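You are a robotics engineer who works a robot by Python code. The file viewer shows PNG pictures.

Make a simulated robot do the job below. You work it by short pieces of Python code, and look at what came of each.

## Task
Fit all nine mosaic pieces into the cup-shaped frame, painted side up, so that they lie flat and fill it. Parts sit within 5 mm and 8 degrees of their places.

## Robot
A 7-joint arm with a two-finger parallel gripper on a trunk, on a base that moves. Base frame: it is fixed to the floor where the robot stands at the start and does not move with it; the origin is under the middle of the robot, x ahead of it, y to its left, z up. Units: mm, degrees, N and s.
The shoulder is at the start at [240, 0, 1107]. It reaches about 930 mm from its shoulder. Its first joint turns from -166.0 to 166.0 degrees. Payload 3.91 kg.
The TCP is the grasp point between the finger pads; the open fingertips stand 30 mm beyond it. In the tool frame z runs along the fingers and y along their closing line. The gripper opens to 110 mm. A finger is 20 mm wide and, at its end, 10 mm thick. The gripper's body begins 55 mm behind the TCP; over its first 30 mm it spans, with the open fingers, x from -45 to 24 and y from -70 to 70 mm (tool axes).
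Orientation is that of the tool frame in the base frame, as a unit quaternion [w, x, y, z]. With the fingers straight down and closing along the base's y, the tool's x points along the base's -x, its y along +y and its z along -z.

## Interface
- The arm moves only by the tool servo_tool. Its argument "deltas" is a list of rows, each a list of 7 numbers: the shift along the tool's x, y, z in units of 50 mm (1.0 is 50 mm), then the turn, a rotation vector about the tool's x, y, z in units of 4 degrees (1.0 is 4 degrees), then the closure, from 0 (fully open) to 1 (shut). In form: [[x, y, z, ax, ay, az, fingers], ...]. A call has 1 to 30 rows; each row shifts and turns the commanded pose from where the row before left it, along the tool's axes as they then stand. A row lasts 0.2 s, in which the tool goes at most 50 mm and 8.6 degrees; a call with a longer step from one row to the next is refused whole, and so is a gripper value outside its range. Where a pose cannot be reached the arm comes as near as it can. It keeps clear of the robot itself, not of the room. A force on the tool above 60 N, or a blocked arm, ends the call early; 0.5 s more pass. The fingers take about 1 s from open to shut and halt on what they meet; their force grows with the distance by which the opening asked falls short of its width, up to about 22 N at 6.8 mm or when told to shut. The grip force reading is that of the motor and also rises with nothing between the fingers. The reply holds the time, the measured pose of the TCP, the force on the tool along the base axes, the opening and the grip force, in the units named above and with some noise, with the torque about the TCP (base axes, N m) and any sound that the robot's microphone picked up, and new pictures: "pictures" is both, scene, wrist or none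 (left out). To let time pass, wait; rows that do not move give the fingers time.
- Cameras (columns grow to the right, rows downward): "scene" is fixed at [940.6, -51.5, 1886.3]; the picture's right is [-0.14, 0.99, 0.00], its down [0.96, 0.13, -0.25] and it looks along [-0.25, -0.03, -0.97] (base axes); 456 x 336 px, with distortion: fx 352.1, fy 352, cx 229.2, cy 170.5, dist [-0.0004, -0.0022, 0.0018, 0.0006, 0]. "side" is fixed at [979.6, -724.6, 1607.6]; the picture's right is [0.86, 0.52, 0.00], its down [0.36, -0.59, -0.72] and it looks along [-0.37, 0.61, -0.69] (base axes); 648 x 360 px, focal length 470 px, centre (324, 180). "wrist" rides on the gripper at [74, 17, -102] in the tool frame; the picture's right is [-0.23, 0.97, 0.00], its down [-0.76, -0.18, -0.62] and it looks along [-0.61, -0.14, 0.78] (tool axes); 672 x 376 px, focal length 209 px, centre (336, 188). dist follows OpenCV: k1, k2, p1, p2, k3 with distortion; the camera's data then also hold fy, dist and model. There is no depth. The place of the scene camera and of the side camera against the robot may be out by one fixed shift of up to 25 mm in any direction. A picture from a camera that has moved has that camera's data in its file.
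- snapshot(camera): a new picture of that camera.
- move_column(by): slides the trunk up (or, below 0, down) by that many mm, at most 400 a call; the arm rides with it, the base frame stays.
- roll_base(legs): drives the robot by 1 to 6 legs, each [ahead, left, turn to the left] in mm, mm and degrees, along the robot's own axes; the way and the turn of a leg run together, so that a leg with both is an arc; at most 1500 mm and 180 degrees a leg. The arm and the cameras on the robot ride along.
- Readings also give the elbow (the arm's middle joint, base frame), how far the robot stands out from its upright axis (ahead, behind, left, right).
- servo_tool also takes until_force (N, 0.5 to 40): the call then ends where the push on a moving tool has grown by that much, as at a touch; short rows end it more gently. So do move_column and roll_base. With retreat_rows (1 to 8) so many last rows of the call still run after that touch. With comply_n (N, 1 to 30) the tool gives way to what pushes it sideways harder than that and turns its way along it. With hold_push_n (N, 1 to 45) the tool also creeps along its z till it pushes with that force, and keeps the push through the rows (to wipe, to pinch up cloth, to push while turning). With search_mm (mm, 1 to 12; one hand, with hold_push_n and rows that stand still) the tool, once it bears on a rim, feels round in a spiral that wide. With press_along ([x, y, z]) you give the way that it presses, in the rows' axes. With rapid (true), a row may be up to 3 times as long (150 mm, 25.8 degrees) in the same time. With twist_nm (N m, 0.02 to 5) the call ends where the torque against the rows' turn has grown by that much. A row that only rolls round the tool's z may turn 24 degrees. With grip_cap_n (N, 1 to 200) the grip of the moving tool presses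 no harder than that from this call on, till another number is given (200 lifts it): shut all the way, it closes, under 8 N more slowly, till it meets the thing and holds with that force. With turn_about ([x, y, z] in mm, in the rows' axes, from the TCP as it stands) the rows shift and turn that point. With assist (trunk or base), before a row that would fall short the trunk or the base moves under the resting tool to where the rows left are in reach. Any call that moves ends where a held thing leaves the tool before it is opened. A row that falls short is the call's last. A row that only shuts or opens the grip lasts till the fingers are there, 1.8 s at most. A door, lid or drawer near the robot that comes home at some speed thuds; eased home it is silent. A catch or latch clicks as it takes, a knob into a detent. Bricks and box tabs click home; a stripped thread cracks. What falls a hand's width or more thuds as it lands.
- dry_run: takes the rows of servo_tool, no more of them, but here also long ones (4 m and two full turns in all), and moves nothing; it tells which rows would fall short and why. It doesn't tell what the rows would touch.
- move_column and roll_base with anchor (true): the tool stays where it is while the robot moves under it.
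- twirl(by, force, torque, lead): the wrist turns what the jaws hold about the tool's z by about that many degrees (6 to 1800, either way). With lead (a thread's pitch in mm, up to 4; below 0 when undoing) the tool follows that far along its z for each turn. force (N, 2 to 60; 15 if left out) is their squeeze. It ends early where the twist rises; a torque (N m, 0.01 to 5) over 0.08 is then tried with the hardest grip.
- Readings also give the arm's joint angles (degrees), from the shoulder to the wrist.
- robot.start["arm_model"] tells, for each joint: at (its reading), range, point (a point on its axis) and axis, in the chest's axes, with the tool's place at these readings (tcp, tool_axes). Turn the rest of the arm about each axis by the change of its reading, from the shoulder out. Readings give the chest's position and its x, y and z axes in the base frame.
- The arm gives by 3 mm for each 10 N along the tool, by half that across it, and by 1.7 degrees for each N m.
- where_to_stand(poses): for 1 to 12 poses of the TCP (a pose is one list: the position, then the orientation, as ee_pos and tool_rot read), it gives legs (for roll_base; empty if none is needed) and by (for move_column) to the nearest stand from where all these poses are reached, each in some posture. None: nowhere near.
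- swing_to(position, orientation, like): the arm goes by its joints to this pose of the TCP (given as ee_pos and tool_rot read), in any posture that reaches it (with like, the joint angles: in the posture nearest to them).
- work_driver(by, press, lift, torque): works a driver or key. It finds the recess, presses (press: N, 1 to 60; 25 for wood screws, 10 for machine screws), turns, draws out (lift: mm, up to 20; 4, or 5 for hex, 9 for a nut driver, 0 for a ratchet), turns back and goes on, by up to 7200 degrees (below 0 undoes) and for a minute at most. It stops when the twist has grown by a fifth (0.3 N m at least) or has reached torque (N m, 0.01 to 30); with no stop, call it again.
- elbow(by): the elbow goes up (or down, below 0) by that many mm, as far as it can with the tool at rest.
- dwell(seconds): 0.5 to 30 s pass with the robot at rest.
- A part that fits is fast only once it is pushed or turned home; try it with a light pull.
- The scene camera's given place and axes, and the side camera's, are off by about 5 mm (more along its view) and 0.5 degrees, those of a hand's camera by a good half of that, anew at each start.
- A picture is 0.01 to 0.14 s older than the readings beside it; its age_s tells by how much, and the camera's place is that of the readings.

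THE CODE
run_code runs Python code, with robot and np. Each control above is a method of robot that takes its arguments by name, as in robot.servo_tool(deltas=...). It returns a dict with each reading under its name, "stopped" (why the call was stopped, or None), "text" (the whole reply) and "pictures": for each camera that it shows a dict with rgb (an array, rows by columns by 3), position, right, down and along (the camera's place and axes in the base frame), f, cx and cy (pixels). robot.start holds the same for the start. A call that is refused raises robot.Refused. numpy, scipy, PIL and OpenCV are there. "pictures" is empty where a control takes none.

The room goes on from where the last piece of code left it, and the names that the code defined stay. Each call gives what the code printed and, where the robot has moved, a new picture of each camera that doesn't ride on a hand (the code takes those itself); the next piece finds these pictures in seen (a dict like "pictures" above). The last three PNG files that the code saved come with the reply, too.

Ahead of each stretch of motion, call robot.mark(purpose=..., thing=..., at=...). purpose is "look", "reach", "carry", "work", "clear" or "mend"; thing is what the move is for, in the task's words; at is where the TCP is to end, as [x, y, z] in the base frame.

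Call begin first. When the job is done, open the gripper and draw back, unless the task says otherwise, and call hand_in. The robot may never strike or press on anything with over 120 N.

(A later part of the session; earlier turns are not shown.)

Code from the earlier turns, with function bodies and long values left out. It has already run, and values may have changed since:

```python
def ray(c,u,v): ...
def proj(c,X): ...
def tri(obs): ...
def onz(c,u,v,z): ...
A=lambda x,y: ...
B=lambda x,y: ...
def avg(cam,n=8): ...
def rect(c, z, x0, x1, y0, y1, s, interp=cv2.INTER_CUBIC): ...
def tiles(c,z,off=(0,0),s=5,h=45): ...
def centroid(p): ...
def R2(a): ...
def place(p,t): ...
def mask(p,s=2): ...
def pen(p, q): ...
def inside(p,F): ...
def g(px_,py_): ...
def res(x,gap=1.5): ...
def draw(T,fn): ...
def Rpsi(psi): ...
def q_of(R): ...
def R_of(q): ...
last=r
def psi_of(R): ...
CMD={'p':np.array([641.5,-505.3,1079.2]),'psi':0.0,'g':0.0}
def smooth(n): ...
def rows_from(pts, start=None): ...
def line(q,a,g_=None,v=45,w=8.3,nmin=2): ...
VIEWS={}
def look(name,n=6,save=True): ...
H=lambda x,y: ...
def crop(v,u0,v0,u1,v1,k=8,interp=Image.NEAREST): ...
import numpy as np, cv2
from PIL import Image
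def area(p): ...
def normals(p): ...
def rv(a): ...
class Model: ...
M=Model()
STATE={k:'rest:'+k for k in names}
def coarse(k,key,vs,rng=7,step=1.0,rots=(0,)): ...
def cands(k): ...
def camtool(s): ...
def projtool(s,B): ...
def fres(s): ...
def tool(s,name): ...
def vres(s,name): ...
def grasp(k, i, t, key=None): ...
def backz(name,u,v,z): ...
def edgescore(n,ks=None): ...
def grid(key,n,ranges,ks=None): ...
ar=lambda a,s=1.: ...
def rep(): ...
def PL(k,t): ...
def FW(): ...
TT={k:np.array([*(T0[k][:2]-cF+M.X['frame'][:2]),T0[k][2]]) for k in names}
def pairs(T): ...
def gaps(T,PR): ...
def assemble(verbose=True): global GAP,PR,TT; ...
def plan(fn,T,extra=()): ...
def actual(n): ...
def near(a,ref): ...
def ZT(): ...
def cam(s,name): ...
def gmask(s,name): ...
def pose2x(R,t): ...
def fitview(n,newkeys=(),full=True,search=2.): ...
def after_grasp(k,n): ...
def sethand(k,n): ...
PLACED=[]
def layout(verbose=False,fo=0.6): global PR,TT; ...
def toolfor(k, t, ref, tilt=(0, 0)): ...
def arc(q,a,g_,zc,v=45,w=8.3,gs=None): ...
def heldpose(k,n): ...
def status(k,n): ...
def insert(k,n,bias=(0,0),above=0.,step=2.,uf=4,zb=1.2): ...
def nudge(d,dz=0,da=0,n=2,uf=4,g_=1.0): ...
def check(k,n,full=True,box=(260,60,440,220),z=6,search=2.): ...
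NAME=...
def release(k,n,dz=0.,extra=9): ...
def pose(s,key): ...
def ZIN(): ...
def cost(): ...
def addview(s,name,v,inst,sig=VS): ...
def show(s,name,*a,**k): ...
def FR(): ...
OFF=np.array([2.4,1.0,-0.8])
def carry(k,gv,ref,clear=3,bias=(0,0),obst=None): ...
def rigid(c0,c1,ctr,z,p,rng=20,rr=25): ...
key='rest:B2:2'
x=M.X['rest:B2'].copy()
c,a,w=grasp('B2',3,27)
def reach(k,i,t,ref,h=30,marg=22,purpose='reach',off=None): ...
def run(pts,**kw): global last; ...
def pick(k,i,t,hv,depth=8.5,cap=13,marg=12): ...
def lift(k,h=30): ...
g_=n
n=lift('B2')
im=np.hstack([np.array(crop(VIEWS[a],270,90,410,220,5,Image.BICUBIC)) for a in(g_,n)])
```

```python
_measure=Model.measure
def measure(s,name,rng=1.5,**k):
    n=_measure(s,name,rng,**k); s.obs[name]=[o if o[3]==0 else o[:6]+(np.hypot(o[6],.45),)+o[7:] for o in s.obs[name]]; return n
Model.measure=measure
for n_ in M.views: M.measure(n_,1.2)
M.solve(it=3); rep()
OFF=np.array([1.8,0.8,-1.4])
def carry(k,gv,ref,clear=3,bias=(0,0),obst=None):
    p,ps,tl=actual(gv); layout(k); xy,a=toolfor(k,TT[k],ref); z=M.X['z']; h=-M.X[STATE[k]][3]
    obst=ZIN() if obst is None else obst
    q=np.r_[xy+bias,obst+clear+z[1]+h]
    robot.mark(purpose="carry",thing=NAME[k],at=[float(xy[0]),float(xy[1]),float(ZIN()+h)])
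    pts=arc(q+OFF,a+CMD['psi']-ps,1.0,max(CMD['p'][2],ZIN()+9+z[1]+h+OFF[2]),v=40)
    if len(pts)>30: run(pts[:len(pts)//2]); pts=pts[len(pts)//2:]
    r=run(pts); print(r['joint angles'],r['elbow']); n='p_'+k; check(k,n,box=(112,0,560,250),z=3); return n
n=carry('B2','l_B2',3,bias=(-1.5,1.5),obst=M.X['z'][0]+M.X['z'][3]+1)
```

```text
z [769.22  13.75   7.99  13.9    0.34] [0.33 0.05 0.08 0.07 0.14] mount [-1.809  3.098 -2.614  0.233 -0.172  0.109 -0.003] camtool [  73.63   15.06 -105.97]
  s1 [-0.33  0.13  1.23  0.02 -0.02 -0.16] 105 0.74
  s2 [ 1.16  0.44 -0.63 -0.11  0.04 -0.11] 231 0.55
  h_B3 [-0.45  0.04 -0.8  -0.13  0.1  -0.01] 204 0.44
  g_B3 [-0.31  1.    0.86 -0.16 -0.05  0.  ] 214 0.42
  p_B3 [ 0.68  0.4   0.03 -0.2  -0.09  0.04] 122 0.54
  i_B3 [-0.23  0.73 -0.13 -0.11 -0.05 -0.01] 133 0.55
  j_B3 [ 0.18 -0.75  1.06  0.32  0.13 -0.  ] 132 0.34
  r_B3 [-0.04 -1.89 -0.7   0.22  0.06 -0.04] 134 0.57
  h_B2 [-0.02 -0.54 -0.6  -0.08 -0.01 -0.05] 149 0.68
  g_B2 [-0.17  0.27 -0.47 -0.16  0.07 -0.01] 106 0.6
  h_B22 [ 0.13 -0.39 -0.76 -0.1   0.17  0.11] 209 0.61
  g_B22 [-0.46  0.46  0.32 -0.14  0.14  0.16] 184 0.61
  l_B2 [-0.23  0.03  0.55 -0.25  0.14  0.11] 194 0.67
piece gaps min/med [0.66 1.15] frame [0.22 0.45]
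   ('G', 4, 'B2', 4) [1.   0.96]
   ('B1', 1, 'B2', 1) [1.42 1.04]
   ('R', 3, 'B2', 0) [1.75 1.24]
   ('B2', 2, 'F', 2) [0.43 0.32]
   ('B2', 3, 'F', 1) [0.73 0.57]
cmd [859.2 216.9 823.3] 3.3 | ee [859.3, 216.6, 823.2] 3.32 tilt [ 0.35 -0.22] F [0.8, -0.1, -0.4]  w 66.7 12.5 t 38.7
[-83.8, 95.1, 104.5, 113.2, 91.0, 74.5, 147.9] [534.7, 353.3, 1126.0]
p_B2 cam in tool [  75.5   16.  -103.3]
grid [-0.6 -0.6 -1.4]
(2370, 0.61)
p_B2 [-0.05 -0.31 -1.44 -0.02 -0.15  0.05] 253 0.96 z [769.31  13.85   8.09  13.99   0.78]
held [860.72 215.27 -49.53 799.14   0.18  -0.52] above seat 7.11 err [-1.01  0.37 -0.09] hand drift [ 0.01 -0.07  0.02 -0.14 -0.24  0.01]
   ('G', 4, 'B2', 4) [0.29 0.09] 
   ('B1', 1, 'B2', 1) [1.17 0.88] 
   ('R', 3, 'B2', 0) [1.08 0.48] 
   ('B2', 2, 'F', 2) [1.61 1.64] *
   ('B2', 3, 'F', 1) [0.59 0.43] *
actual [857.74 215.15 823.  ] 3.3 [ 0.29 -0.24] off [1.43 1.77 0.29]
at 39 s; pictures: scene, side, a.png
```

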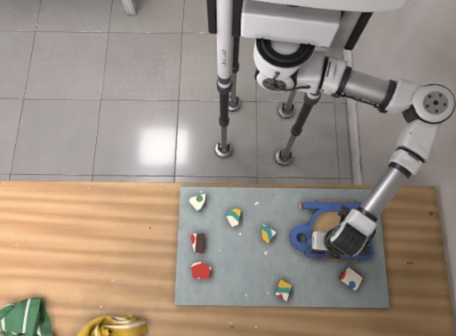

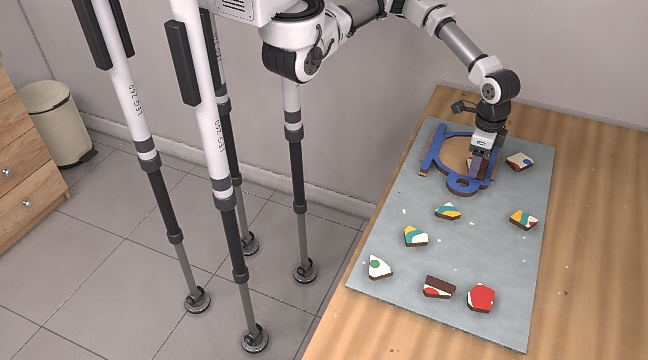

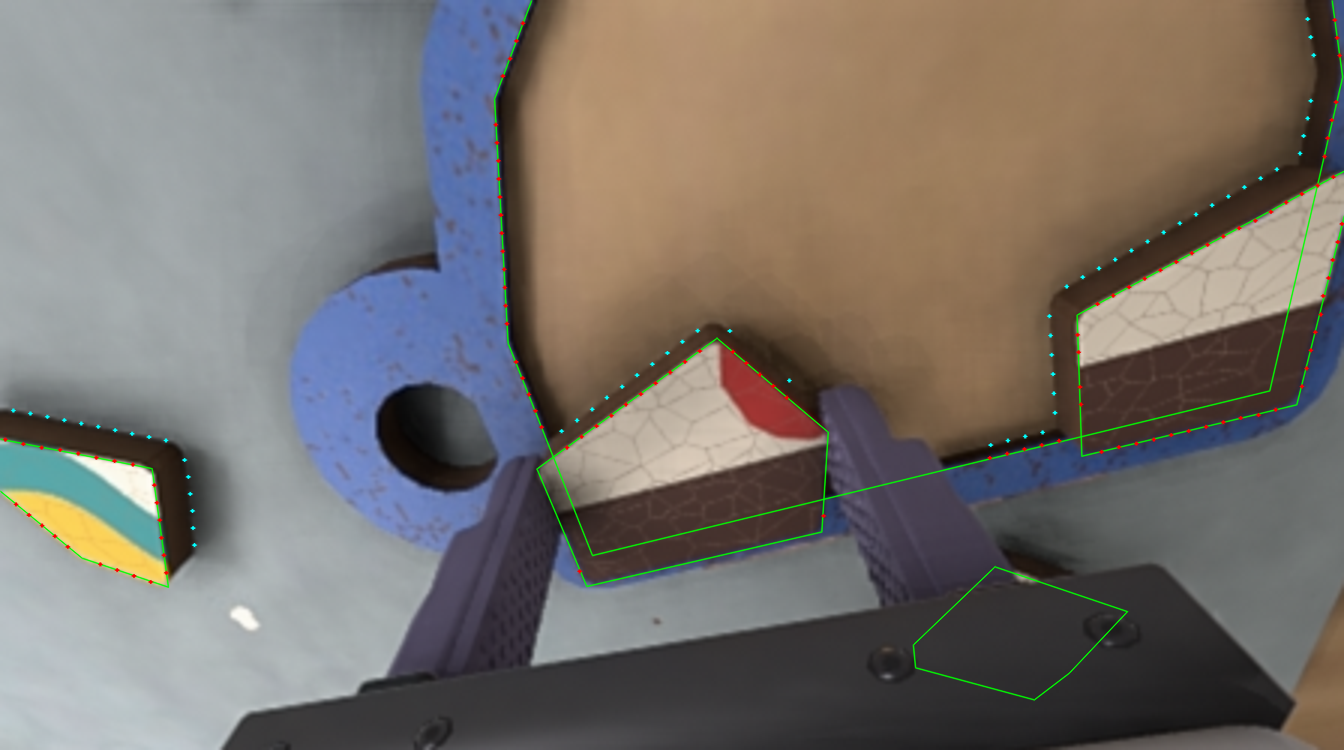

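```python
def rekey(k,new,views):
    for n in views:
        M.views[n]['inst'][k]=new; M.obs[n]=[(o[0],new)+o[2:] if o[0]==k else o for o in M.obs[n]]; M.views[n].pop('pack',None)
    STATE[k]=new
vs=list(M.views); print(cost())
M.add('frame:2',M.X['frame'],[1.5,1.5,.7,0,0,0]); rekey('F','frame:2',vs[vs.index('r_B3'):])
M.solve(it=4)
for n_ in vs[-6:]: M.measure(n_,1.2)
M.solve(it=4); print(cost(),M.X['frame:2']-M.X['frame'],M.sd['frame:2']); rep()
def FW(): return M.verts('F',STATE['F'])[:,:2]
def edgeres(n):
    r=M.vres(n); i=0
    for (k,key),a in M.views[n]['pack'].items():
        rr=r[i:i+len(a)]*a[:,4]; i+=len(a)
        print(' ',k,{(int(e),int(l)):(round(float(np.median(rr[(a[:,0]==e)&(a[:,1]==l)])),2),int(((a[:,0]==e)&(a[:,1]==l)).sum())) for e,l in sorted(set(map(tuple,a[:,:2])))})
edgeres('p_B2'); layout(); x=status('B2','p_B2')
```

```text
(2370, 0.2204)
(2375, 0.1944) [ 0.8698677   0.91018445 -0.0441919   0.          0.          0.        ] [0.88963487 0.88996542 0.04649561 0.         0.         0.        ]
z [769.11  13.86   8.03  13.94   1.  ] [0.31 0.05 0.07 0.06 0.13] mount [-2.156  2.96  -2.512  0.189 -0.117  0.148 -0.002] camtool [  73.76   14.73 -105.81]
  s1 [ 0.31  0.29  1.32  0.    0.06 -0.07] 105 0.73
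  s2 [ 1.15  0.39 -0.43 -0.05 -0.01 -0.06] 231 0.51
  h_B3 [-0.53  0.04 -0.64 -0.04  0.13  0.04] 204 0.45
  g_B3 [-0.43  1.01  1.01 -0.1  -0.02  0.03] 214 0.44
  p_B3 [ 0.52 -0.04  0.04 -0.11 -0.07  0.06] 122 0.47
  i_B3 [-0.41  0.25 -0.1  -0.01 -0.03  0.  ] 133 0.56
  j_B3 [ 0.02 -1.25  1.07  0.42  0.16  0.01] 132 0.32
  r_B3 [ 0.39 -0.49 -1.01  0.04  0.    0.01] 134 0.61
  h_B2 [-0.16 -0.66 -0.42 -0.02 -0.05 -0.03] 146 0.78
  g_B2 [-0.42  0.14 -0.3  -0.09  0.02  0.  ] 110 0.59
  h_B22 [ 0.06 -0.62 -0.67  0.03  0.21 -0.  ] 206 0.55
  g_B22 [-0.61  0.48  0.42 -0.05  0.15  0.05] 189 0.56
  l_B2 [-0.32 -0.17  0.66 -0.12  0.18  0.  ] 195 0.6
  p_B2 [ 0.29  0.33 -0.98  0.03 -0.04 -0.03] 254 0.85
  Y1 {(1, 0): (-0.03, 5), (1, 1): (1.01, 9), (2, 0): (-0.05, 2), (2, 1): (-0.53, 2), (3, 0): (-0.02, 3)}
  Y2 {(0, 0): (0.11, 10), (0, 1): (-0.05, 10), (1, 0): (0.03, 6), (1, 1): (0.42, 6), (2, 0): (0.09, 4), (3, 0): (0.06, 5), (4, 0): (0.04, 1)}
  B1 {(0, 0): (-0.04, 9), (0, 1): (0.94, 11), (1, 0): (0.06, 3), (2, 0): (0.68, 2)}
  R {(0, 0): (0.01, 5), (0, 1): (0.2, 5), (1, 0): (-0.08, 3), (1, 1): (0.37, 3), (2, 0): (0.02, 4), (3, 0): (-0.1, 4), (4, 0): (0.72, 1), (5, 0): (-0.08, 1), (5, 1): (-0.65, 1)}
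  B2 {(0, 0): (-0.04, 5), (0, 1): (0.24, 2), (1, 0): (0.17, 1), (3, 0): (0.21, 1), (4, 0): (-0.06, 10), (4, 1): (-0.26, 10)}
  B3 {(0, 0): (0.03, 12), (1, 0): (0.08, 11), (2, 0): (-0.03, 6), (2, 1): (-0.32, 6), (3, 0): (0.01, 16), (3, 1): (-0.37, 14)}
  F {(2, 0): (-0.01, 3), (2, 1): (-0.07, 3), (3, 0): (0.03, 4), (3, 1): (-0.05, 4), (4, 0): (0.08, 5), (4, 1): (-0.02, 4), (5, 0): (0.07, 5), (6, 0): (-0.03, 12), (7, 0): (-0.0, 5)}
piece gaps min/med [0.68 1.14] frame [0.23 0.59]
held [860.83 215.89 -49.64 799.44   0.23  -0.38] above seat 7.44 err [-1.37 -0.27 -0.2 ] hand drift [ 0.03 -0.08 -0.01 -0.14 -0.23  0.05]
   ('G', 4, 'B2', 4) [-0.21 -0.51] 
   ('B1', 1, 'B2', 1) [1.63 1.55] 
   ('R', 3, 'B2', 0) [1.15 0.61] 
   ('B2', 2, 'F', 2) [1.74 1.83] *
   ('B2', 3, 'F', 1) [0.59 0.47] *
actual [857.87 215.77 823.32] 3.22 [ 0.19 -0.2 ] off [ 1.3   1.15 -0.02]
at 39 s; pictures: none, as the robot has not moved
```

```python
def freefit(k,n,sig=(3,3,3,3,3,3)):
    old=M.views[n]['inst'][k]; st=STATE[k]; key=old.split(':')[0]+':'+k+':tmp'; M.add(key,M.X[old],sig); v0=M.X['v:'+n].copy(); rekey(k,key,[n])
    M.solve(free=[key,'v:'+n],views=[n],it=5); x=M.X[key].copy(); sd=M.sd[key]; M.cur=n; zt=M.pose(key)[1][2]
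    print(k,n,'top above rim',round(zt-M.X['z'][0]-M.X['z'][3],2),'d',np.round(x-M.X[old],2),'sd',np.round(sd,2))
    rekey(k,old,[n]); STATE[k]=st; M.X['v:'+n]=v0; del M.X[key],M.prior[key]
for n_ in('i_B3','j_B3','r_B3','p_B2'):
    freefit('B3',n_); freefit('B3',n_,(3,3,3,3,0,0))
freefit('B2','p_B2',(3,3,3,3,0,0))
for k in('Y1','Y2','B1','R'): freefit(k,'p_B2',(0,0,0,3,0,0))
crop(VIEWS['p_B2'],420,20,620,170,6,Image.BICUBIC).save('a.png')
SD2=avg('side',8); crop(SD2,440,115,540,195,12,Image.LANCZOS).save('b.png')
```

```text
B3 i_B3 top above rim 7.87 d [-0.02  0.   -0.09 -0.04 -0.4  -0.28] sd [0.11 0.07 0.37 0.23 0.84 0.32]
B3 i_B3 top above rim 7.98 d [-0.07  0.04  0.13  0.08  0.    0.  ] sd [0.08 0.05 0.16 0.17 0.   0.  ]
B3 j_B3 top above rim 8.69 d [ 0.07 -0.   -0.13 -0.08 -0.5  -0.01] sd [0.11 0.07 0.39 0.24 0.86 0.34]
B3 j_B3 top above rim 8.73 d [ 0.04  0.    0.03 -0.03  0.    0.  ] sd [0.09 0.05 0.17 0.18 0.   0.  ]
B3 r_B3 top above rim 7.62 d [-0.81 -0.18 -0.2  -1.34  0.6   0.27] sd [0.11 0.08 0.35 0.23 0.66 0.4 ]
B3 r_B3 top above rim 7.7 d [-0.76 -0.2   0.07 -1.26  0.    0.  ] sd [0.09 0.08 0.15 0.17 0.   0.  ]
B3 p_B2 top above rim 8.77 d [ 0.18  0.17 -0.06 -0.19  0.2  -0.22] sd [0.09 0.14 0.09 0.19 0.14 0.12]
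B3 p_B2 top above rim 9.05 d [ 0.04 -0.05 -0.04  0.09  0.    0.  ] sd [0.06 0.1  0.07 0.12 0.   0.  ]
B2 p_B2 top above rim 16.89 d [-0.12  0.01  0.    0.49  0.    0.  ] sd [0.1  0.03 0.1  0.29 0.   0.  ]
Y1 p_B2 top above rim -0.07 d [ 0.  0.  0. -0.  0.  0.] sd [0.   0.   0.   0.05 0.   0.  ]
Y2 p_B2 top above rim -0.07 d [0. 0. 0. 0. 0. 0.] sd [0.   0.   0.   0.04 0.   0.  ]
B1 p_B2 top above rim -0.05 d [0.   0.   0.   0.03 0.   0.  ] sd [0.   0.   0.   0.04 0.   0.  ]
R p_B2 top above rim -0.16 d [ 0.    0.    0.   -0.08  0.    0.  ] sd [0.   0.   0.   0.07 0.   0.  ]
at 39 s; pictures: a.png, b.png
```

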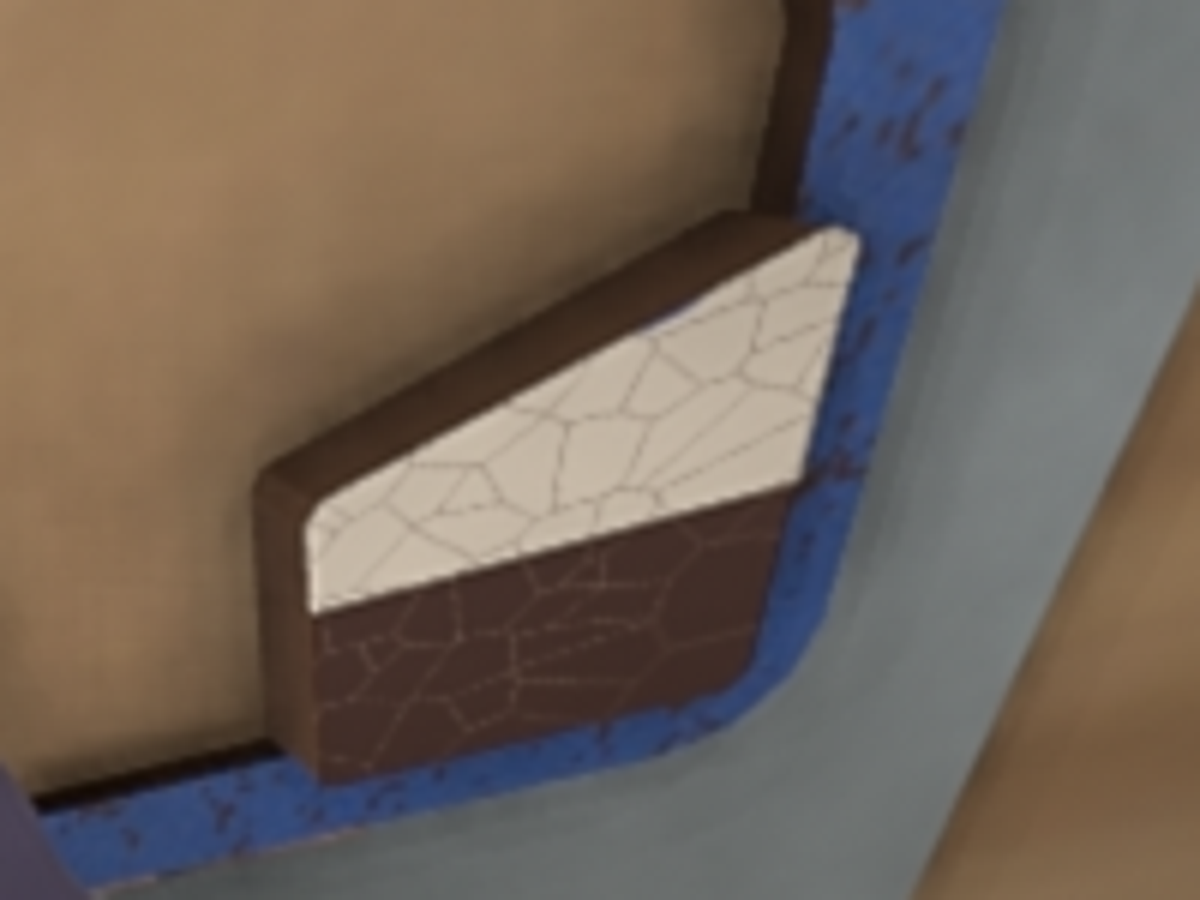

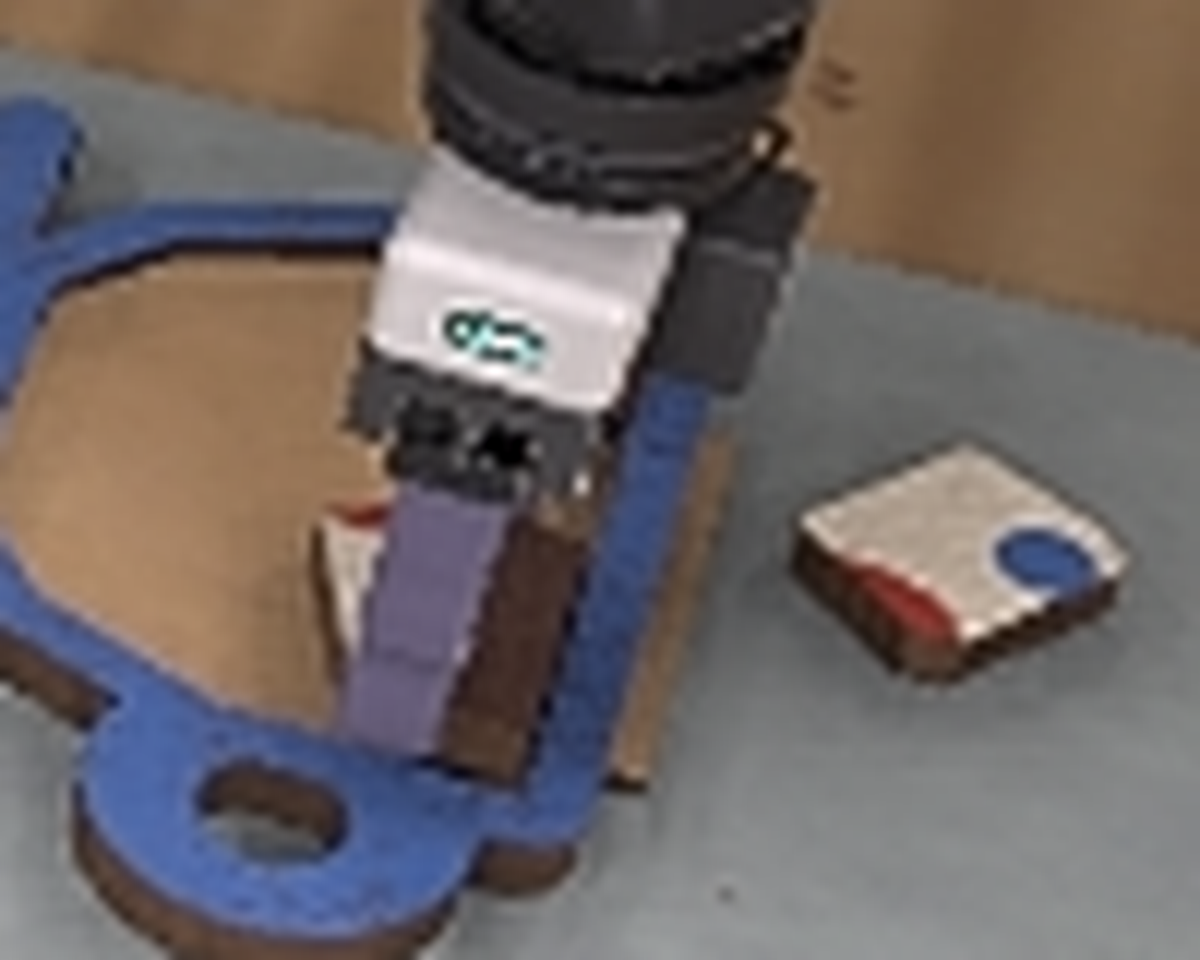

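```python
M.add('in:B3:0',M.X['in:B3'],[3,3,4,1.5,.1,.1]); rekey('B3','in:B3:0',['r_B3']); STATE['B3']='in:B3'
M.solve(it=4); print(np.round(M.X['z'],2),'FR',FR(),np.round(M.X['in:B3'],2),np.round(M.X['in:B3:0'],2)); layout('B3'); x=status('B2','p_B2')
def RIM(): return M.X['z'][0]+M.X['z'][3]
def insert(k,n,bias=(0,0),zf=None,step=2.,uf=4,zb=2.,over=(0,0)):
    x=heldpose(k,n); da=(TT[k][2]-x[2]+180)%360-180; p,ps,tl=actual(n)
    d=TT[k][:2]-(p[:2]+R2(da)@(x[:2]-p[:2])); zf=RIM()+0.9 if zf is None else zf
    dz=max(ZIN()-x[3],zf+FR()-p[2]); b=np.array(bias,float); o=np.array(over,float); a=CMD['psi']+da; p0=CMD['p'].copy()
    pts=[(p0+np.r_[d+b,max(-.7,dz)],a,1.0)]
    z1=dz+(zb if b.any() else 0); m=max(1,int(np.ceil((-.7-z1)/step)))
    pts+=[(p0+np.r_[d+b,-.7+(z1+.7)*(i+1)/m],a,1.0) for i in range(m)]
    if b.any(): pts+=[(p0+np.r_[d+b*f+o*(1-f),dz+zb*f],a,1.0) for f in(.4,0)]
    pts+=[pts[-1]]*3
    print('shift',np.round(d,2),round(da,2),round(dz,2))
    return run(pts,until_force=uf)
r=insert('B2','p_B2',bias=(-1.2,0.1),over=(0.2,-0.1)); x=check('B2','i_B2',box=(112,0,560,250),z=3)
```

```text
[769.32  13.85   8.06  13.96   0.93] FR 31.452248756651876 [849.59 331.9  -60.69   0.01   0.03  -0.09] [848.51 331.7  -60.57  -1.52   0.04  -0.15]
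piece gaps min/med [0.73 1.12] frame [0.19 0.55]
   ('B1', 4, 'B3', 2) [1.01 1.28]
   ('B3', 0, 'F', 3) [0.77 0.31]
   ('B3', 1, 'F', 2) [0.15 0.04]
   ('B3', 3, 'U', 3) [1.32 0.97]
held [861.02 215.76 -49.65 799.52   0.24  -0.46] above seat 7.36 err [-1.3  -0.27 -0.21] hand drift [ 0.03 -0.08 -0.03 -0.08 -0.22 -0.01]
   ('G', 4, 'B2', 4) [-0.16 -0.45] 
   ('B1', 1, 'B2', 1) [1.6  1.57] 
   ('R', 3, 'B2', 0) [1.17 0.64] 
   ('B2', 2, 'F', 2) [1.63 1.77] *
   ('B2', 3, 'F', 1) [0.57 0.47] *
actual [858.05 215.64 823.32] 3.22 [ 0.21 -0.2 ] off [ 1.13  1.28 -0.03]
shift [1.3  0.25] 0.21 -7.36
cmd [860.7 217.1 815.9] 3.5 | ee [859.6, 217.8, 816.1] 3.55 tilt [ 0.12 -0.11] F [0.4, 0.0, -0.4] [-0.02, 0.35, -0.37] w 66.7 12.3 t 40.7
i_B2 cam in tool [  75.3   15.6 -100.9]
grid [0.8 0.1 0.7]
(2637, 0.57)
i_B2 [ 0.49  0.1   0.74 -0.01 -0.06 -0.01] 262 0.75 z [769.17  13.9    8.1   14.     0.9 ]
held [861.95 216.16 -49.52 791.98   0.23  -0.48] above seat -0.1 err [-0.37  0.13 -0.07] hand drift [ 0.06 -0.08 -0.05 -0.1  -0.23 -0.08]
   ('G', 4, 'B2', 4) [0.83 0.64] 
   ('B1', 1, 'B2', 1) [1.16 1.02] 
   ('R', 3, 'B2', 0) [1.56 1.07] 
   ('B2', 2, 'F', 2) [0.62 0.61] *
   ('B2', 3, 'F', 1) [0.92 0.76] *
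actual [858.97 216.03 815.81] 3.38 [ 0.17 -0.2 ] off [1.7  1.04 0.13]
at 41 s; pictures: scene, side, a.png
```

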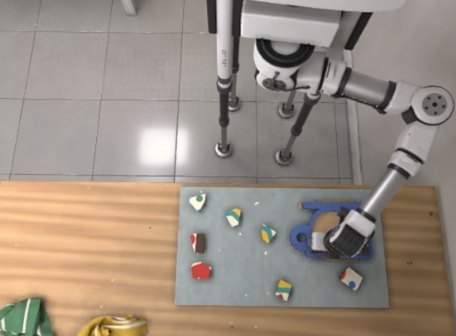

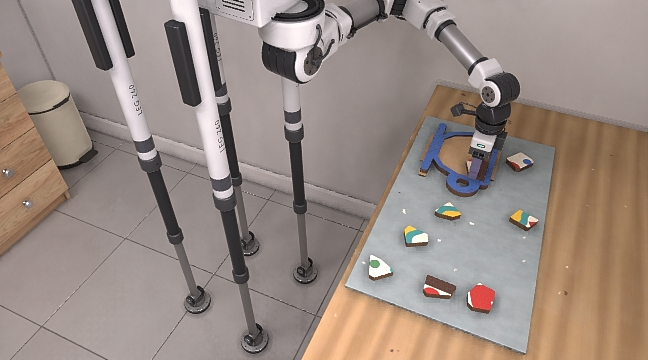

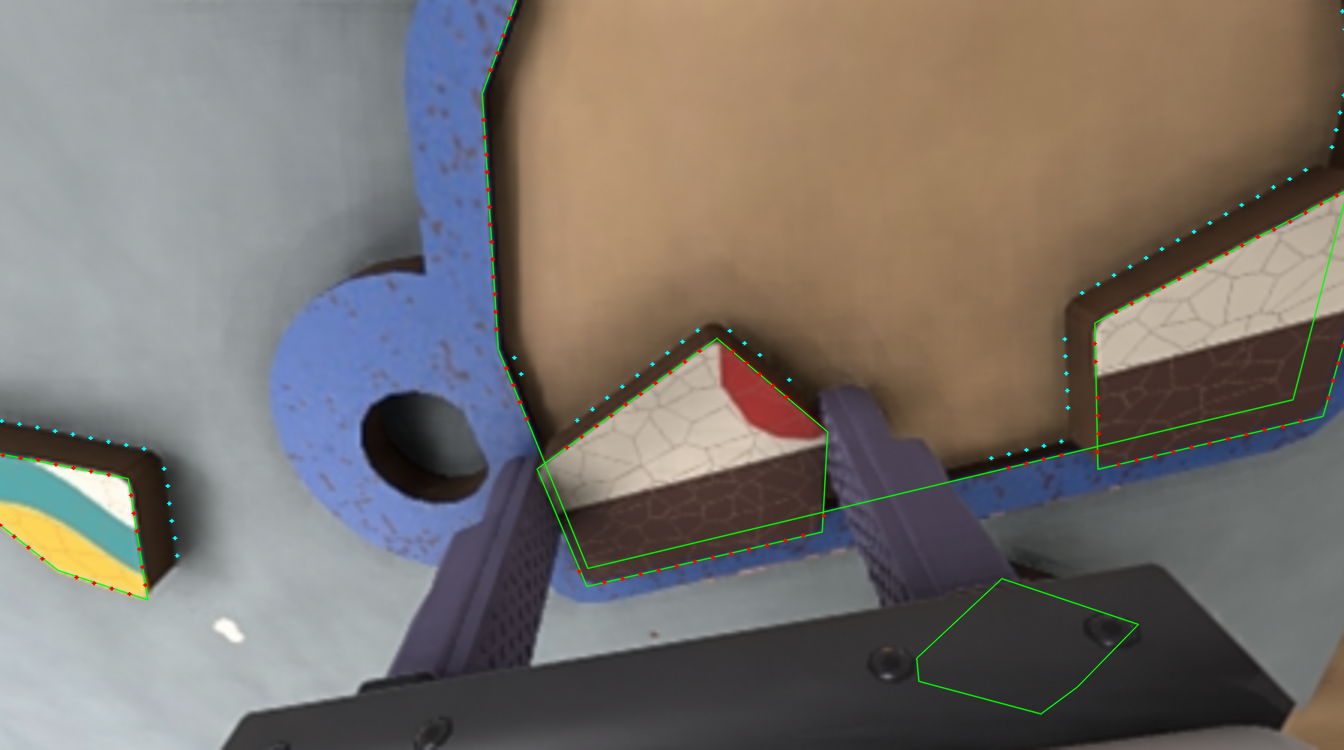

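```python
m=release('B2','i_B2'); freefit('B2',m)
for k in('G',): cands(k)
```

```text
cmd [860.7 217.1 815.9] 3.5 | ee [859.6, 217.8, 816.1] 3.55 tilt [ 0.12 -0.11] F [0.9, 0.7, 0.0] [-0.03, 0.02, -0.31] w 75.7 0.2 t 41.5
r_B2 cam in tool [  75.3   15.6 -100.9]
grid [0.8 0.1 0.7]
grid in:B2 [0. 0. 0.]
(2907, 0.59)
r_B2 [ 0.41  0.12  0.73 -0.   -0.06 -0.  ] 270 0.74 z [769.05  13.93   8.13  14.02   0.84]
moved on release [-0.23  0.05  0.15 -0.01 -0.06 -0.01] err [-0.6   0.18  0.07]
piece gaps min/med [0.8  1.08] frame [0.32 0.54]
   ('G', 4, 'B2', 4) [0.91 0.87]
   ('B1', 1, 'B2', 1) [1.1  1.09]
   ('R', 3, 'B2', 0) [1.21 0.92]
   ('B2', 2, 'F', 2) [0.88 0.69]
   ('B2', 3, 'F', 1) [1.01 0.78]
B2 r_B2 top above rim 8.14 d [ 0.33 -0.06 -0.25 -0.73 -0.59 -0.69] sd [0.13 0.03 0.11 0.27 0.2  0.29]
  G edge1 L=40 vertex4 at 12.0 centroid at 10.9 width 46.5 wedge 20 psi_pick 161 psi_place 161 edge normal placed 251
  G edge2 L=45 vertex0 at 31.2 centroid at 27.5 width 56.8 wedge 49 psi_pick 50 psi_place 50 edge normal placed 140
  G edge3 L=13 vertex1 at 8.2 centroid at 4.1 width 47.9 wedge 0 psi_pick 1 psi_place 1 edge normal placed 91
  G edge4 L=52 vertex2 at 14.2 centroid at 21.2 width 52.5 wedge 46 psi_pick 115 psi_place 115 edge normal placed 25
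at 42 s; pictures: scene, side, a.png
```

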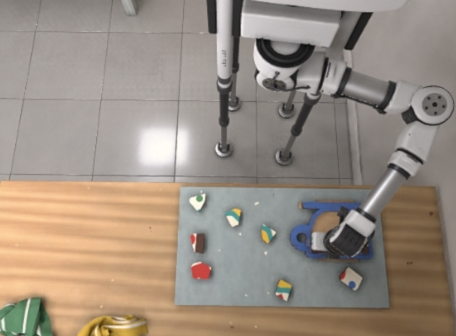

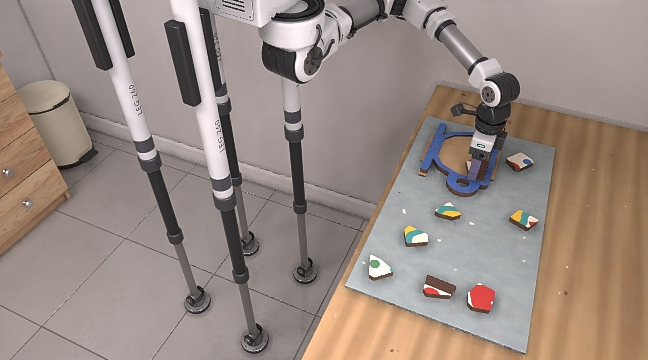

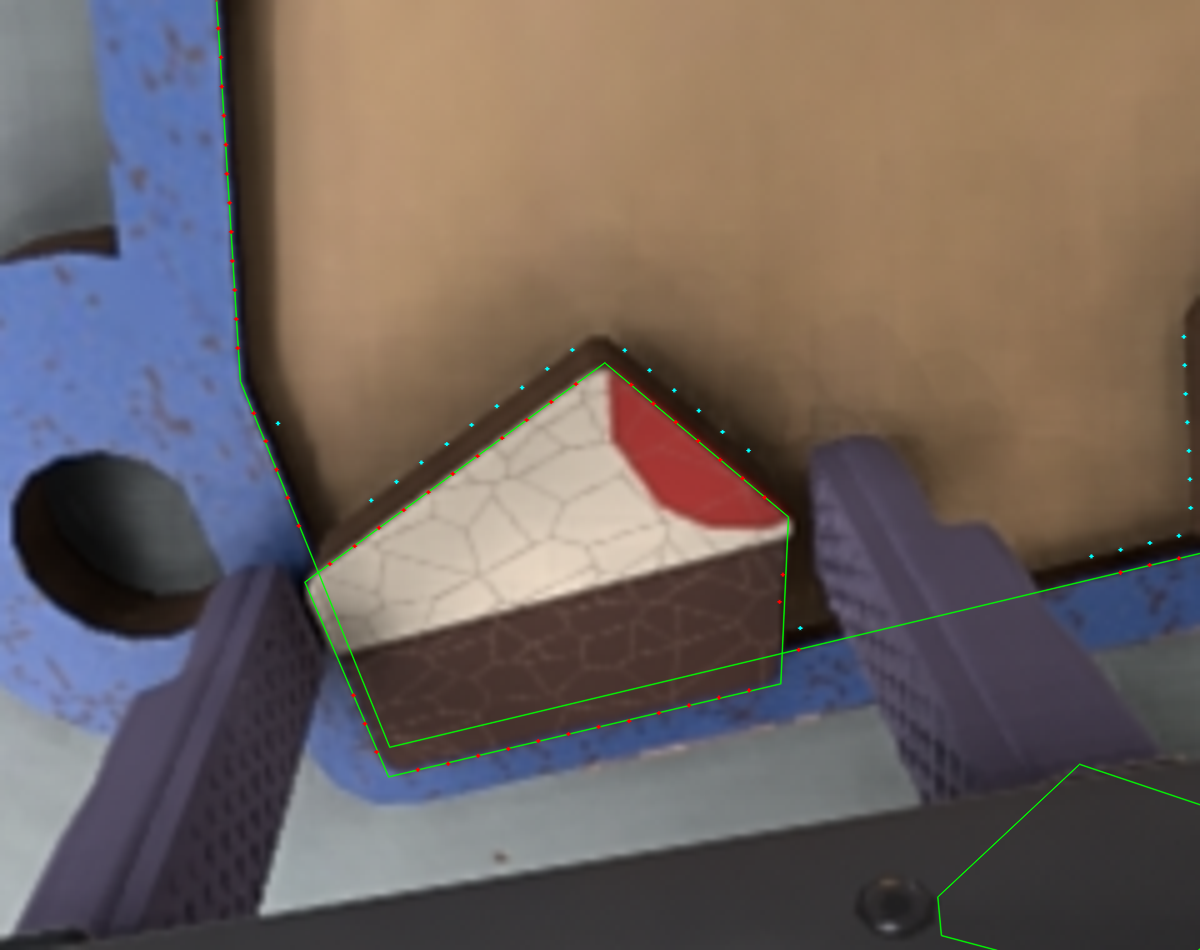

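```python
OFF=np.array([1.6,1.0,-0.7])
n=reach('G',3,2.5,1); fitview(n,search=3); M.show(n,'a.png',(112,0,560,250),3,mask=False)
# test for lens distortion
K1=[0.]
def projk(s,name,X,cam=None):
    p,R,f=cam or s.cam(name); Y=(np.atleast_2d(X)-p)@R; x=Y[:,:2]/np.maximum(Y[:,2:],1e-3)
    return x*(1+s.X['mount'][7]*np.minimum((x*x).sum(1,keepdims=True),4))*f+[335.5,187.5]
M.X['mount']=np.r_[M.X['mount'],0]; M.prior['mount']=(np.r_[M.prior['mount'][0],0],np.r_[M.prior['mount'][1],.01]); Model.proj=projk
print(cost()); M.solve(it=4); print(cost(),M.X['mount'],M.sd['mount'],np.round(M.X['z'],2))
```

```text
cmd [ 783.9 -180.7  842.3] 0.9 | ee [782.8, -181.2, 845.1] 1.15 tilt [0.46 0.  ] F [0.3, 0.6, 0.2]  w 69.7 0.0 t 44.9
[-34.1, 92.1, 100.7, 129.7, 95.6, 80.5, 83.2] [781.8, 171.7, 1111.6]
h_G cam in tool [  73.    16.2 -101.1]
grid [-1.6  0.5  0. ]
(3051, 0.59)
h_G [-1.01  0.6   0.71 -0.16  0.   -0.05] 144 0.66 z [769.01  13.92   8.11  14.     0.87]
(3051, 0.2002)
(3051, 0.2002) [-2.26710178  3.14865108 -2.39089109  0.22946527 -0.07864517  0.09521474 -0.00314066  0.00007073] [0.22230547 0.18677907 0.29326329 0.05166088 0.05983346 0.06452151 0.0008592  0.00020912] [769.01  13.92   8.11  14.     0.87]
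at 45 s; pictures: scene, side, a.png
```

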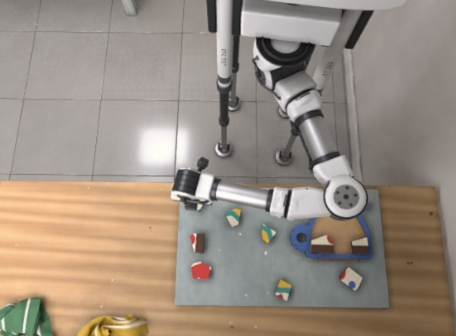

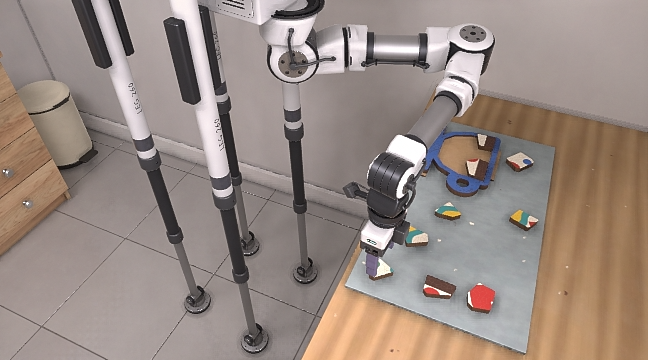

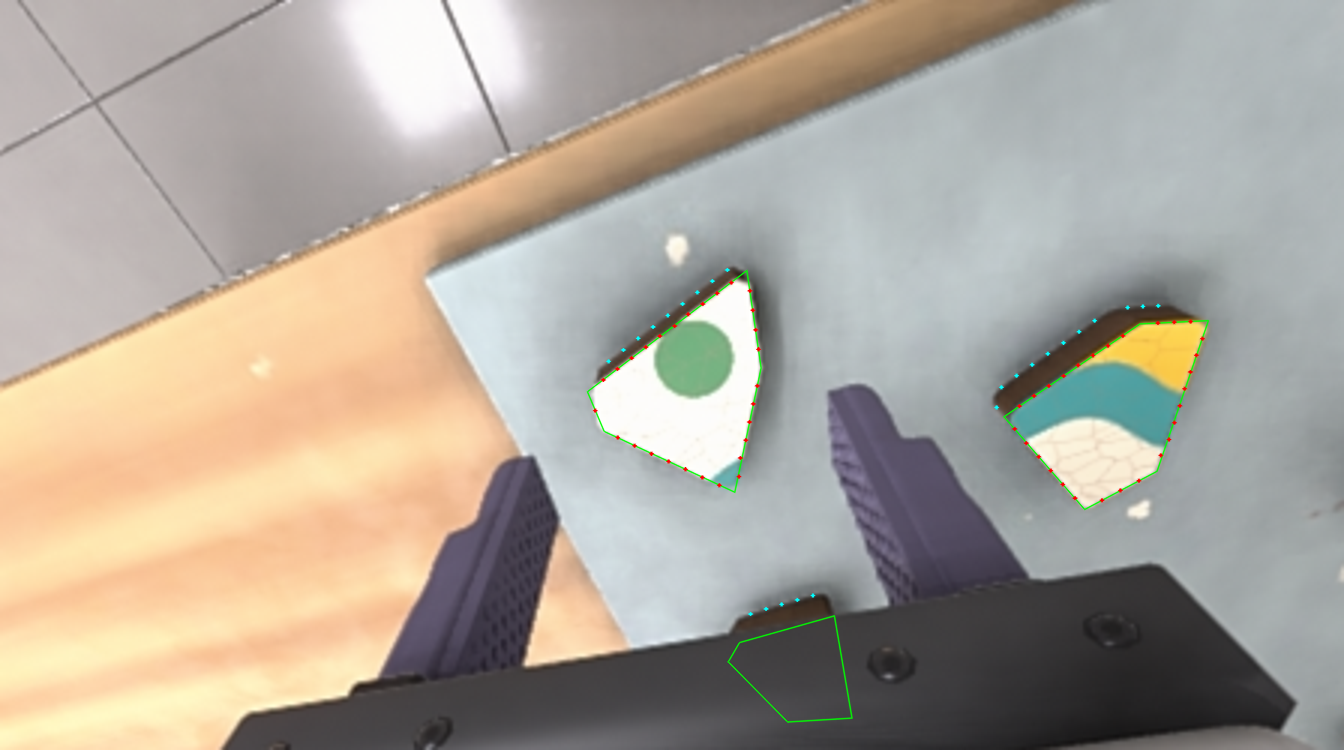

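```python
def fingers(k,t,ref,extra=0):
    xy,a=toolfor(k,t,ref); w=last['grip_width']; out=[]
    for sg in(1,-1): out.append(np.array([[-10,sg*w/2],[10,sg*w/2],[10,sg*(w/2+10+extra)],[-10,sg*(w/2+10+extra)]])@R2(a).T+xy)
    return out
def fclear(k,ref):
    Fg=fingers(k,TT[k],ref,4.5); print('finger clearance',{j:round(min(pen(f,PL(j,TT[j])) for f in Fg),1) for j in PLACED}); return Fg
n=pick('G',3,3.0,'h_G',depth=8.0); layout('G'); plan('b.png',TT,fclear('G',183))
```

```text
actual [ 782.5 -181.8  844.7] 0.92 [ 0.31 -0.03] off [ 1.42  1.07 -2.41] grasp [ 780.7 -181.4] 5.4 48.6
cmd [ 782.1 -180.4  804.1] 5.4 | ee [781.8, -180.1, 804.9] 5.39 tilt [ 0.47 -0.21] F [-0.1, 0.1, -0.4] [-0.02, 0.03, 0.02] w 48.3 11.1 t 47.2
g_G cam in tool [  73.3   16.4 -103.7]
grid [-1.3  0.8 -0.7]
grid rest:G:g_G [0.  1.5 0. ]
(3162, 0.58)
g_G [-1.22  0.85  0.22 -0.16  0.07 -0.03] 111 0.54 z [769.    13.92   8.1   13.99   0.88]
moved by grasp [ 0.01  1.68 -0.14 -0.07 -0.   -0.08] in hand [  1.29   3.26  -5.27 -23.89   0.45   0.23] depth 6.11
actual [ 781.03 -180.54  806.76] 5.13 [ 0.36 -0.43] off [ 1.09  0.19 -2.63]
true depth 7.73
piece gaps min/med [0.72 1.11] frame [0.09 0.59]
   ('G', 0, 'F', 1) [0.44 0.47]
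   ('G', 1, 'F', 0) [0.47 0.61]
   ('G', 2, 'Y1', 3) [1.03 0.72]
   ('G', 4, 'B2', 4) [0.87 0.83]
finger clearance {'B3': np.float64(57.4), 'B2': np.float64(2.0)}
at 47 s; pictures: scene, side, a.png, b.png
```

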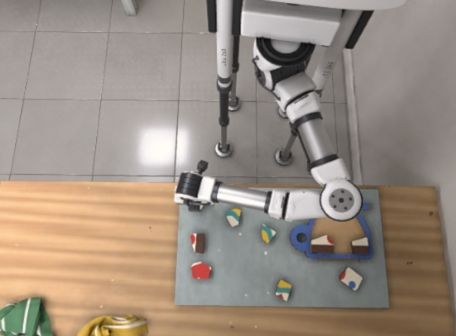

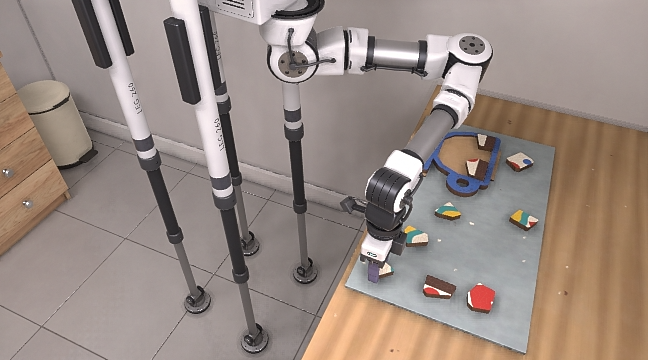

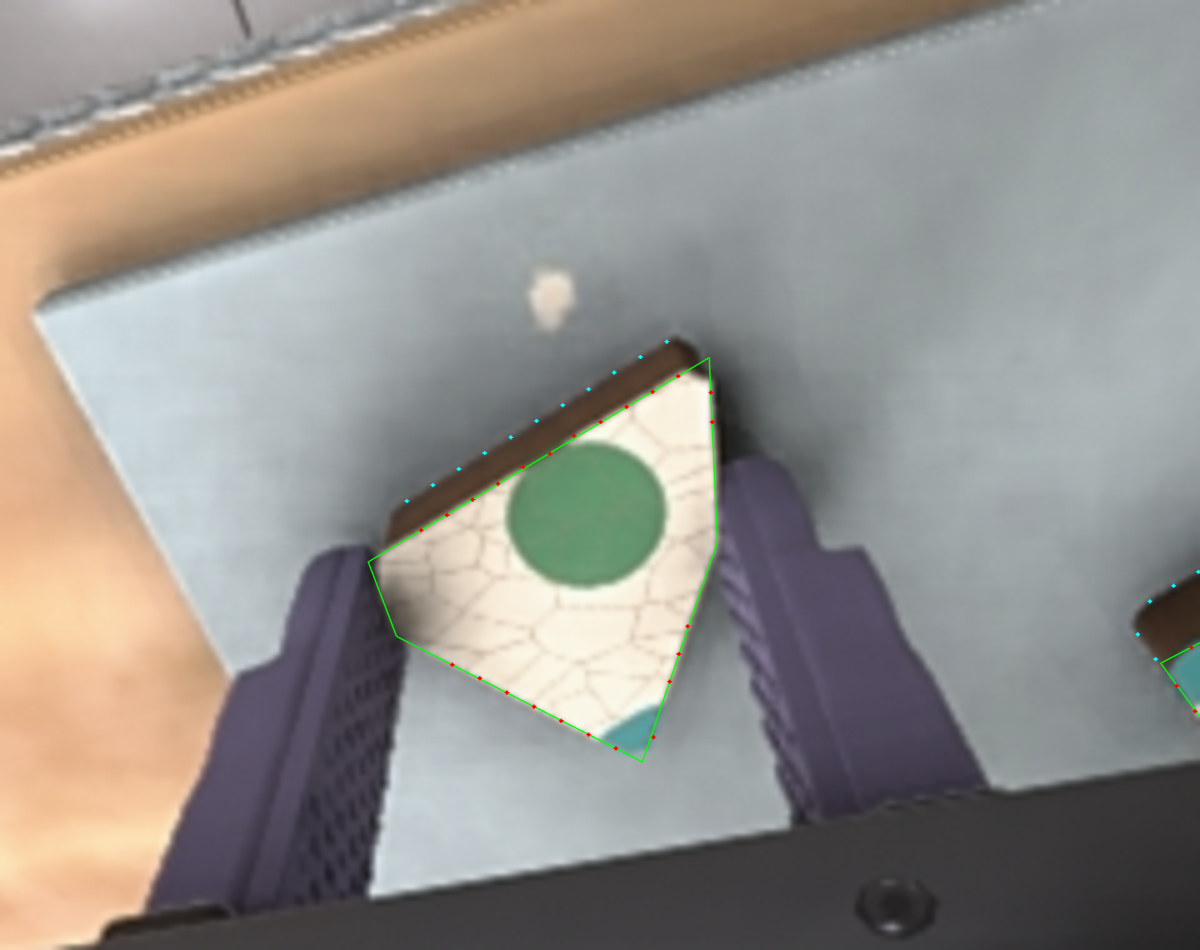

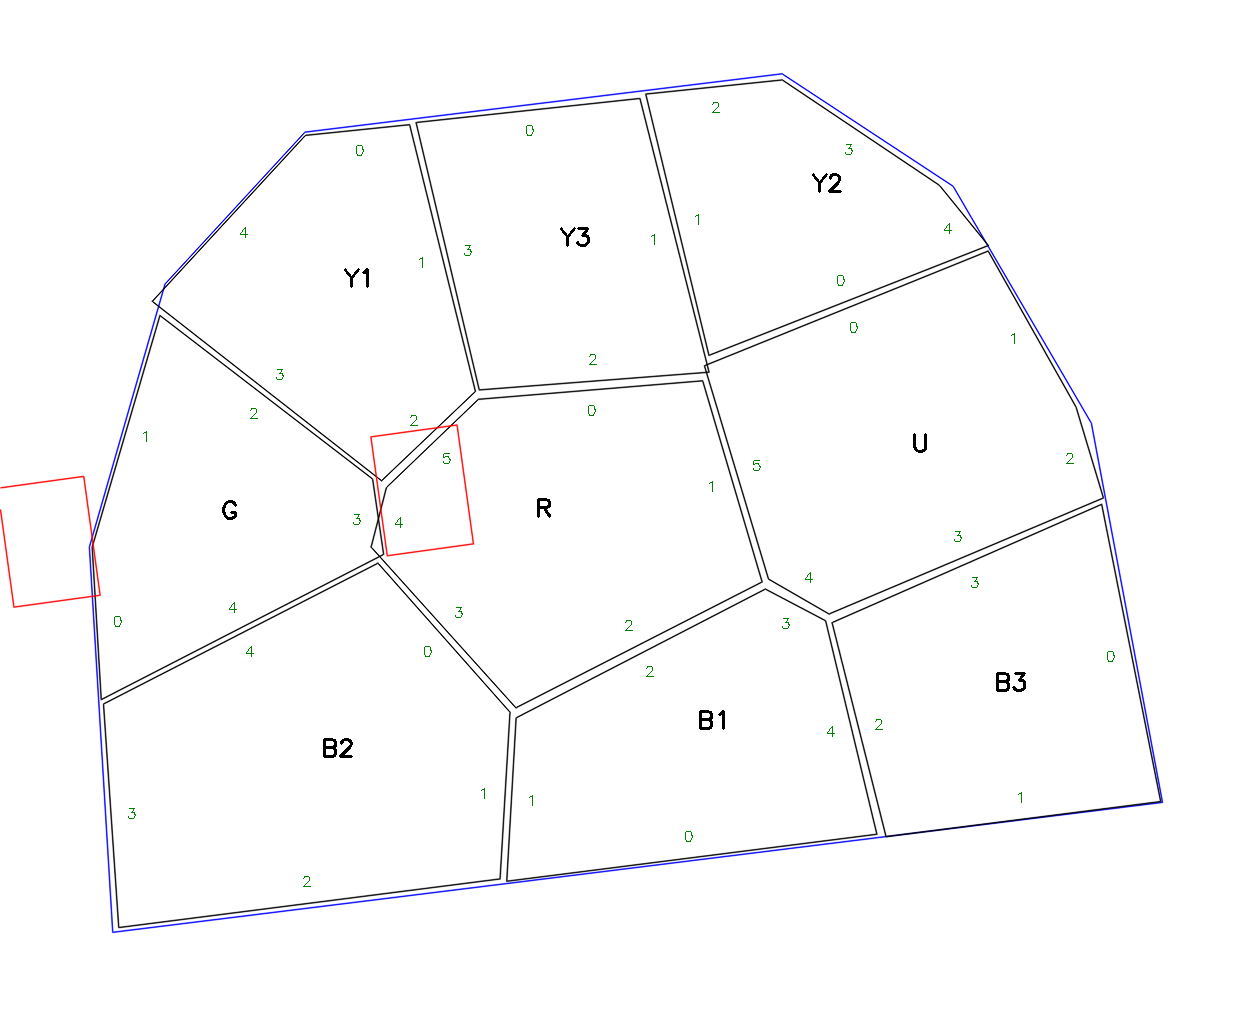

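```python
def lift(k,h=34):
    robot.mark(purpose="carry",thing=NAME[k],at=[float(TT[k][0]),float(TT[k][1]),float(ZIN()+24)])
    p0=CMD['p'].copy(); run([(p0+[0,0,h*f],CMD['psi'],1.0) for f in(.12,.42,.8,1)])
    n='l_'+k; look(n,3,save=False); M.addview(n,VIEWS[n],STATE); fitview(n,full=False); d=M.X[STATE[k]]-M.prior[STATE[k]][0]; print('hand drift',np.round(d,2))
    assert abs(d[[0,1,3]]).max()<1.5 and abs(d[4:]).max()<1.5 and len([o for o in M.obs[n] if o[0]==k])>10, 'piece moved in the fingers'
    return n
n=lift('G'); OFF=np.array([1.6,1.0,-0.3]); n=carry('G',n,185,bias=(-1.3,1.2))
```

```text
cmd [ 782.1 -180.4  838.1] 5.4 | ee [782.2, -179.7, 838.7] 5.39 tilt [ 0.47 -0.21] F [0.2, -0.2, -1.6]  w 48.3 11.8 t 48.3
l_G cam in tool [  74.    16.  -102.6]
grid [ 0.1  1.5 -0.7]
l_G [-0.2   0.99  0.02 -0.08 -0.04  0.06] 117 0.67 z [769.    13.92   8.1   13.99   0.88]
hand drift [ 0.1  -0.06  0.03 -0.11 -0.17 -0.08]
piece gaps min/med [0.72 1.11] frame [0.09 0.59]
   ('G', 0, 'F', 1) [0.44 0.46]
   ('G', 1, 'F', 0) [0.47 0.61]
   ('G', 2, 'Y1', 3) [1.03 0.72]
   ('G', 4, 'B2', 4) [0.87 0.83]
cmd [821.3 206.3 832.5] 188.0 | ee [822.8, 205.7, 833.6] 188.03 tilt [ 0.49 -0.42] F [-0.5, 0.1, -1.0]  w 48.3 11.5 t 54.0
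[-90.2, 89.0, 100.1, 120.9, 96.0, 81.3, -39.1] [498.6, 361.4, 1091.4]
p_G cam in tool [  72.    18.7 -100.2]
grid [0.8 1.5 0.7]
(3490, 0.59)
p_G [ 0.7   1.26  0.89 -0.03 -0.04  0.03] 211 0.58 z [769.02  13.92   8.12  14.01   0.93]
held [821.02 201.53 182.91 808.77  -1.39  -0.52] above seat 16.78 err [0.93 0.77 0.34] hand drift [-0.    0.05  0.27 -0.12  0.53 -0.28]
   ('G', 0, 'F', 1) [1.48 1.34] *
   ('G', 1, 'F', 0) [1.66 1.59] *
   ('G', 2, 'Y1', 3) [1.37 0.91] 
   ('G', 4, 'B2', 4) [-0.28 -0.53] *
actual [821.66 205.16 832.76] 187.92 [ 0.44 -0.42] off [-0.32  1.16 -0.25]
at 54 s; pictures: scene, side, a.png
```

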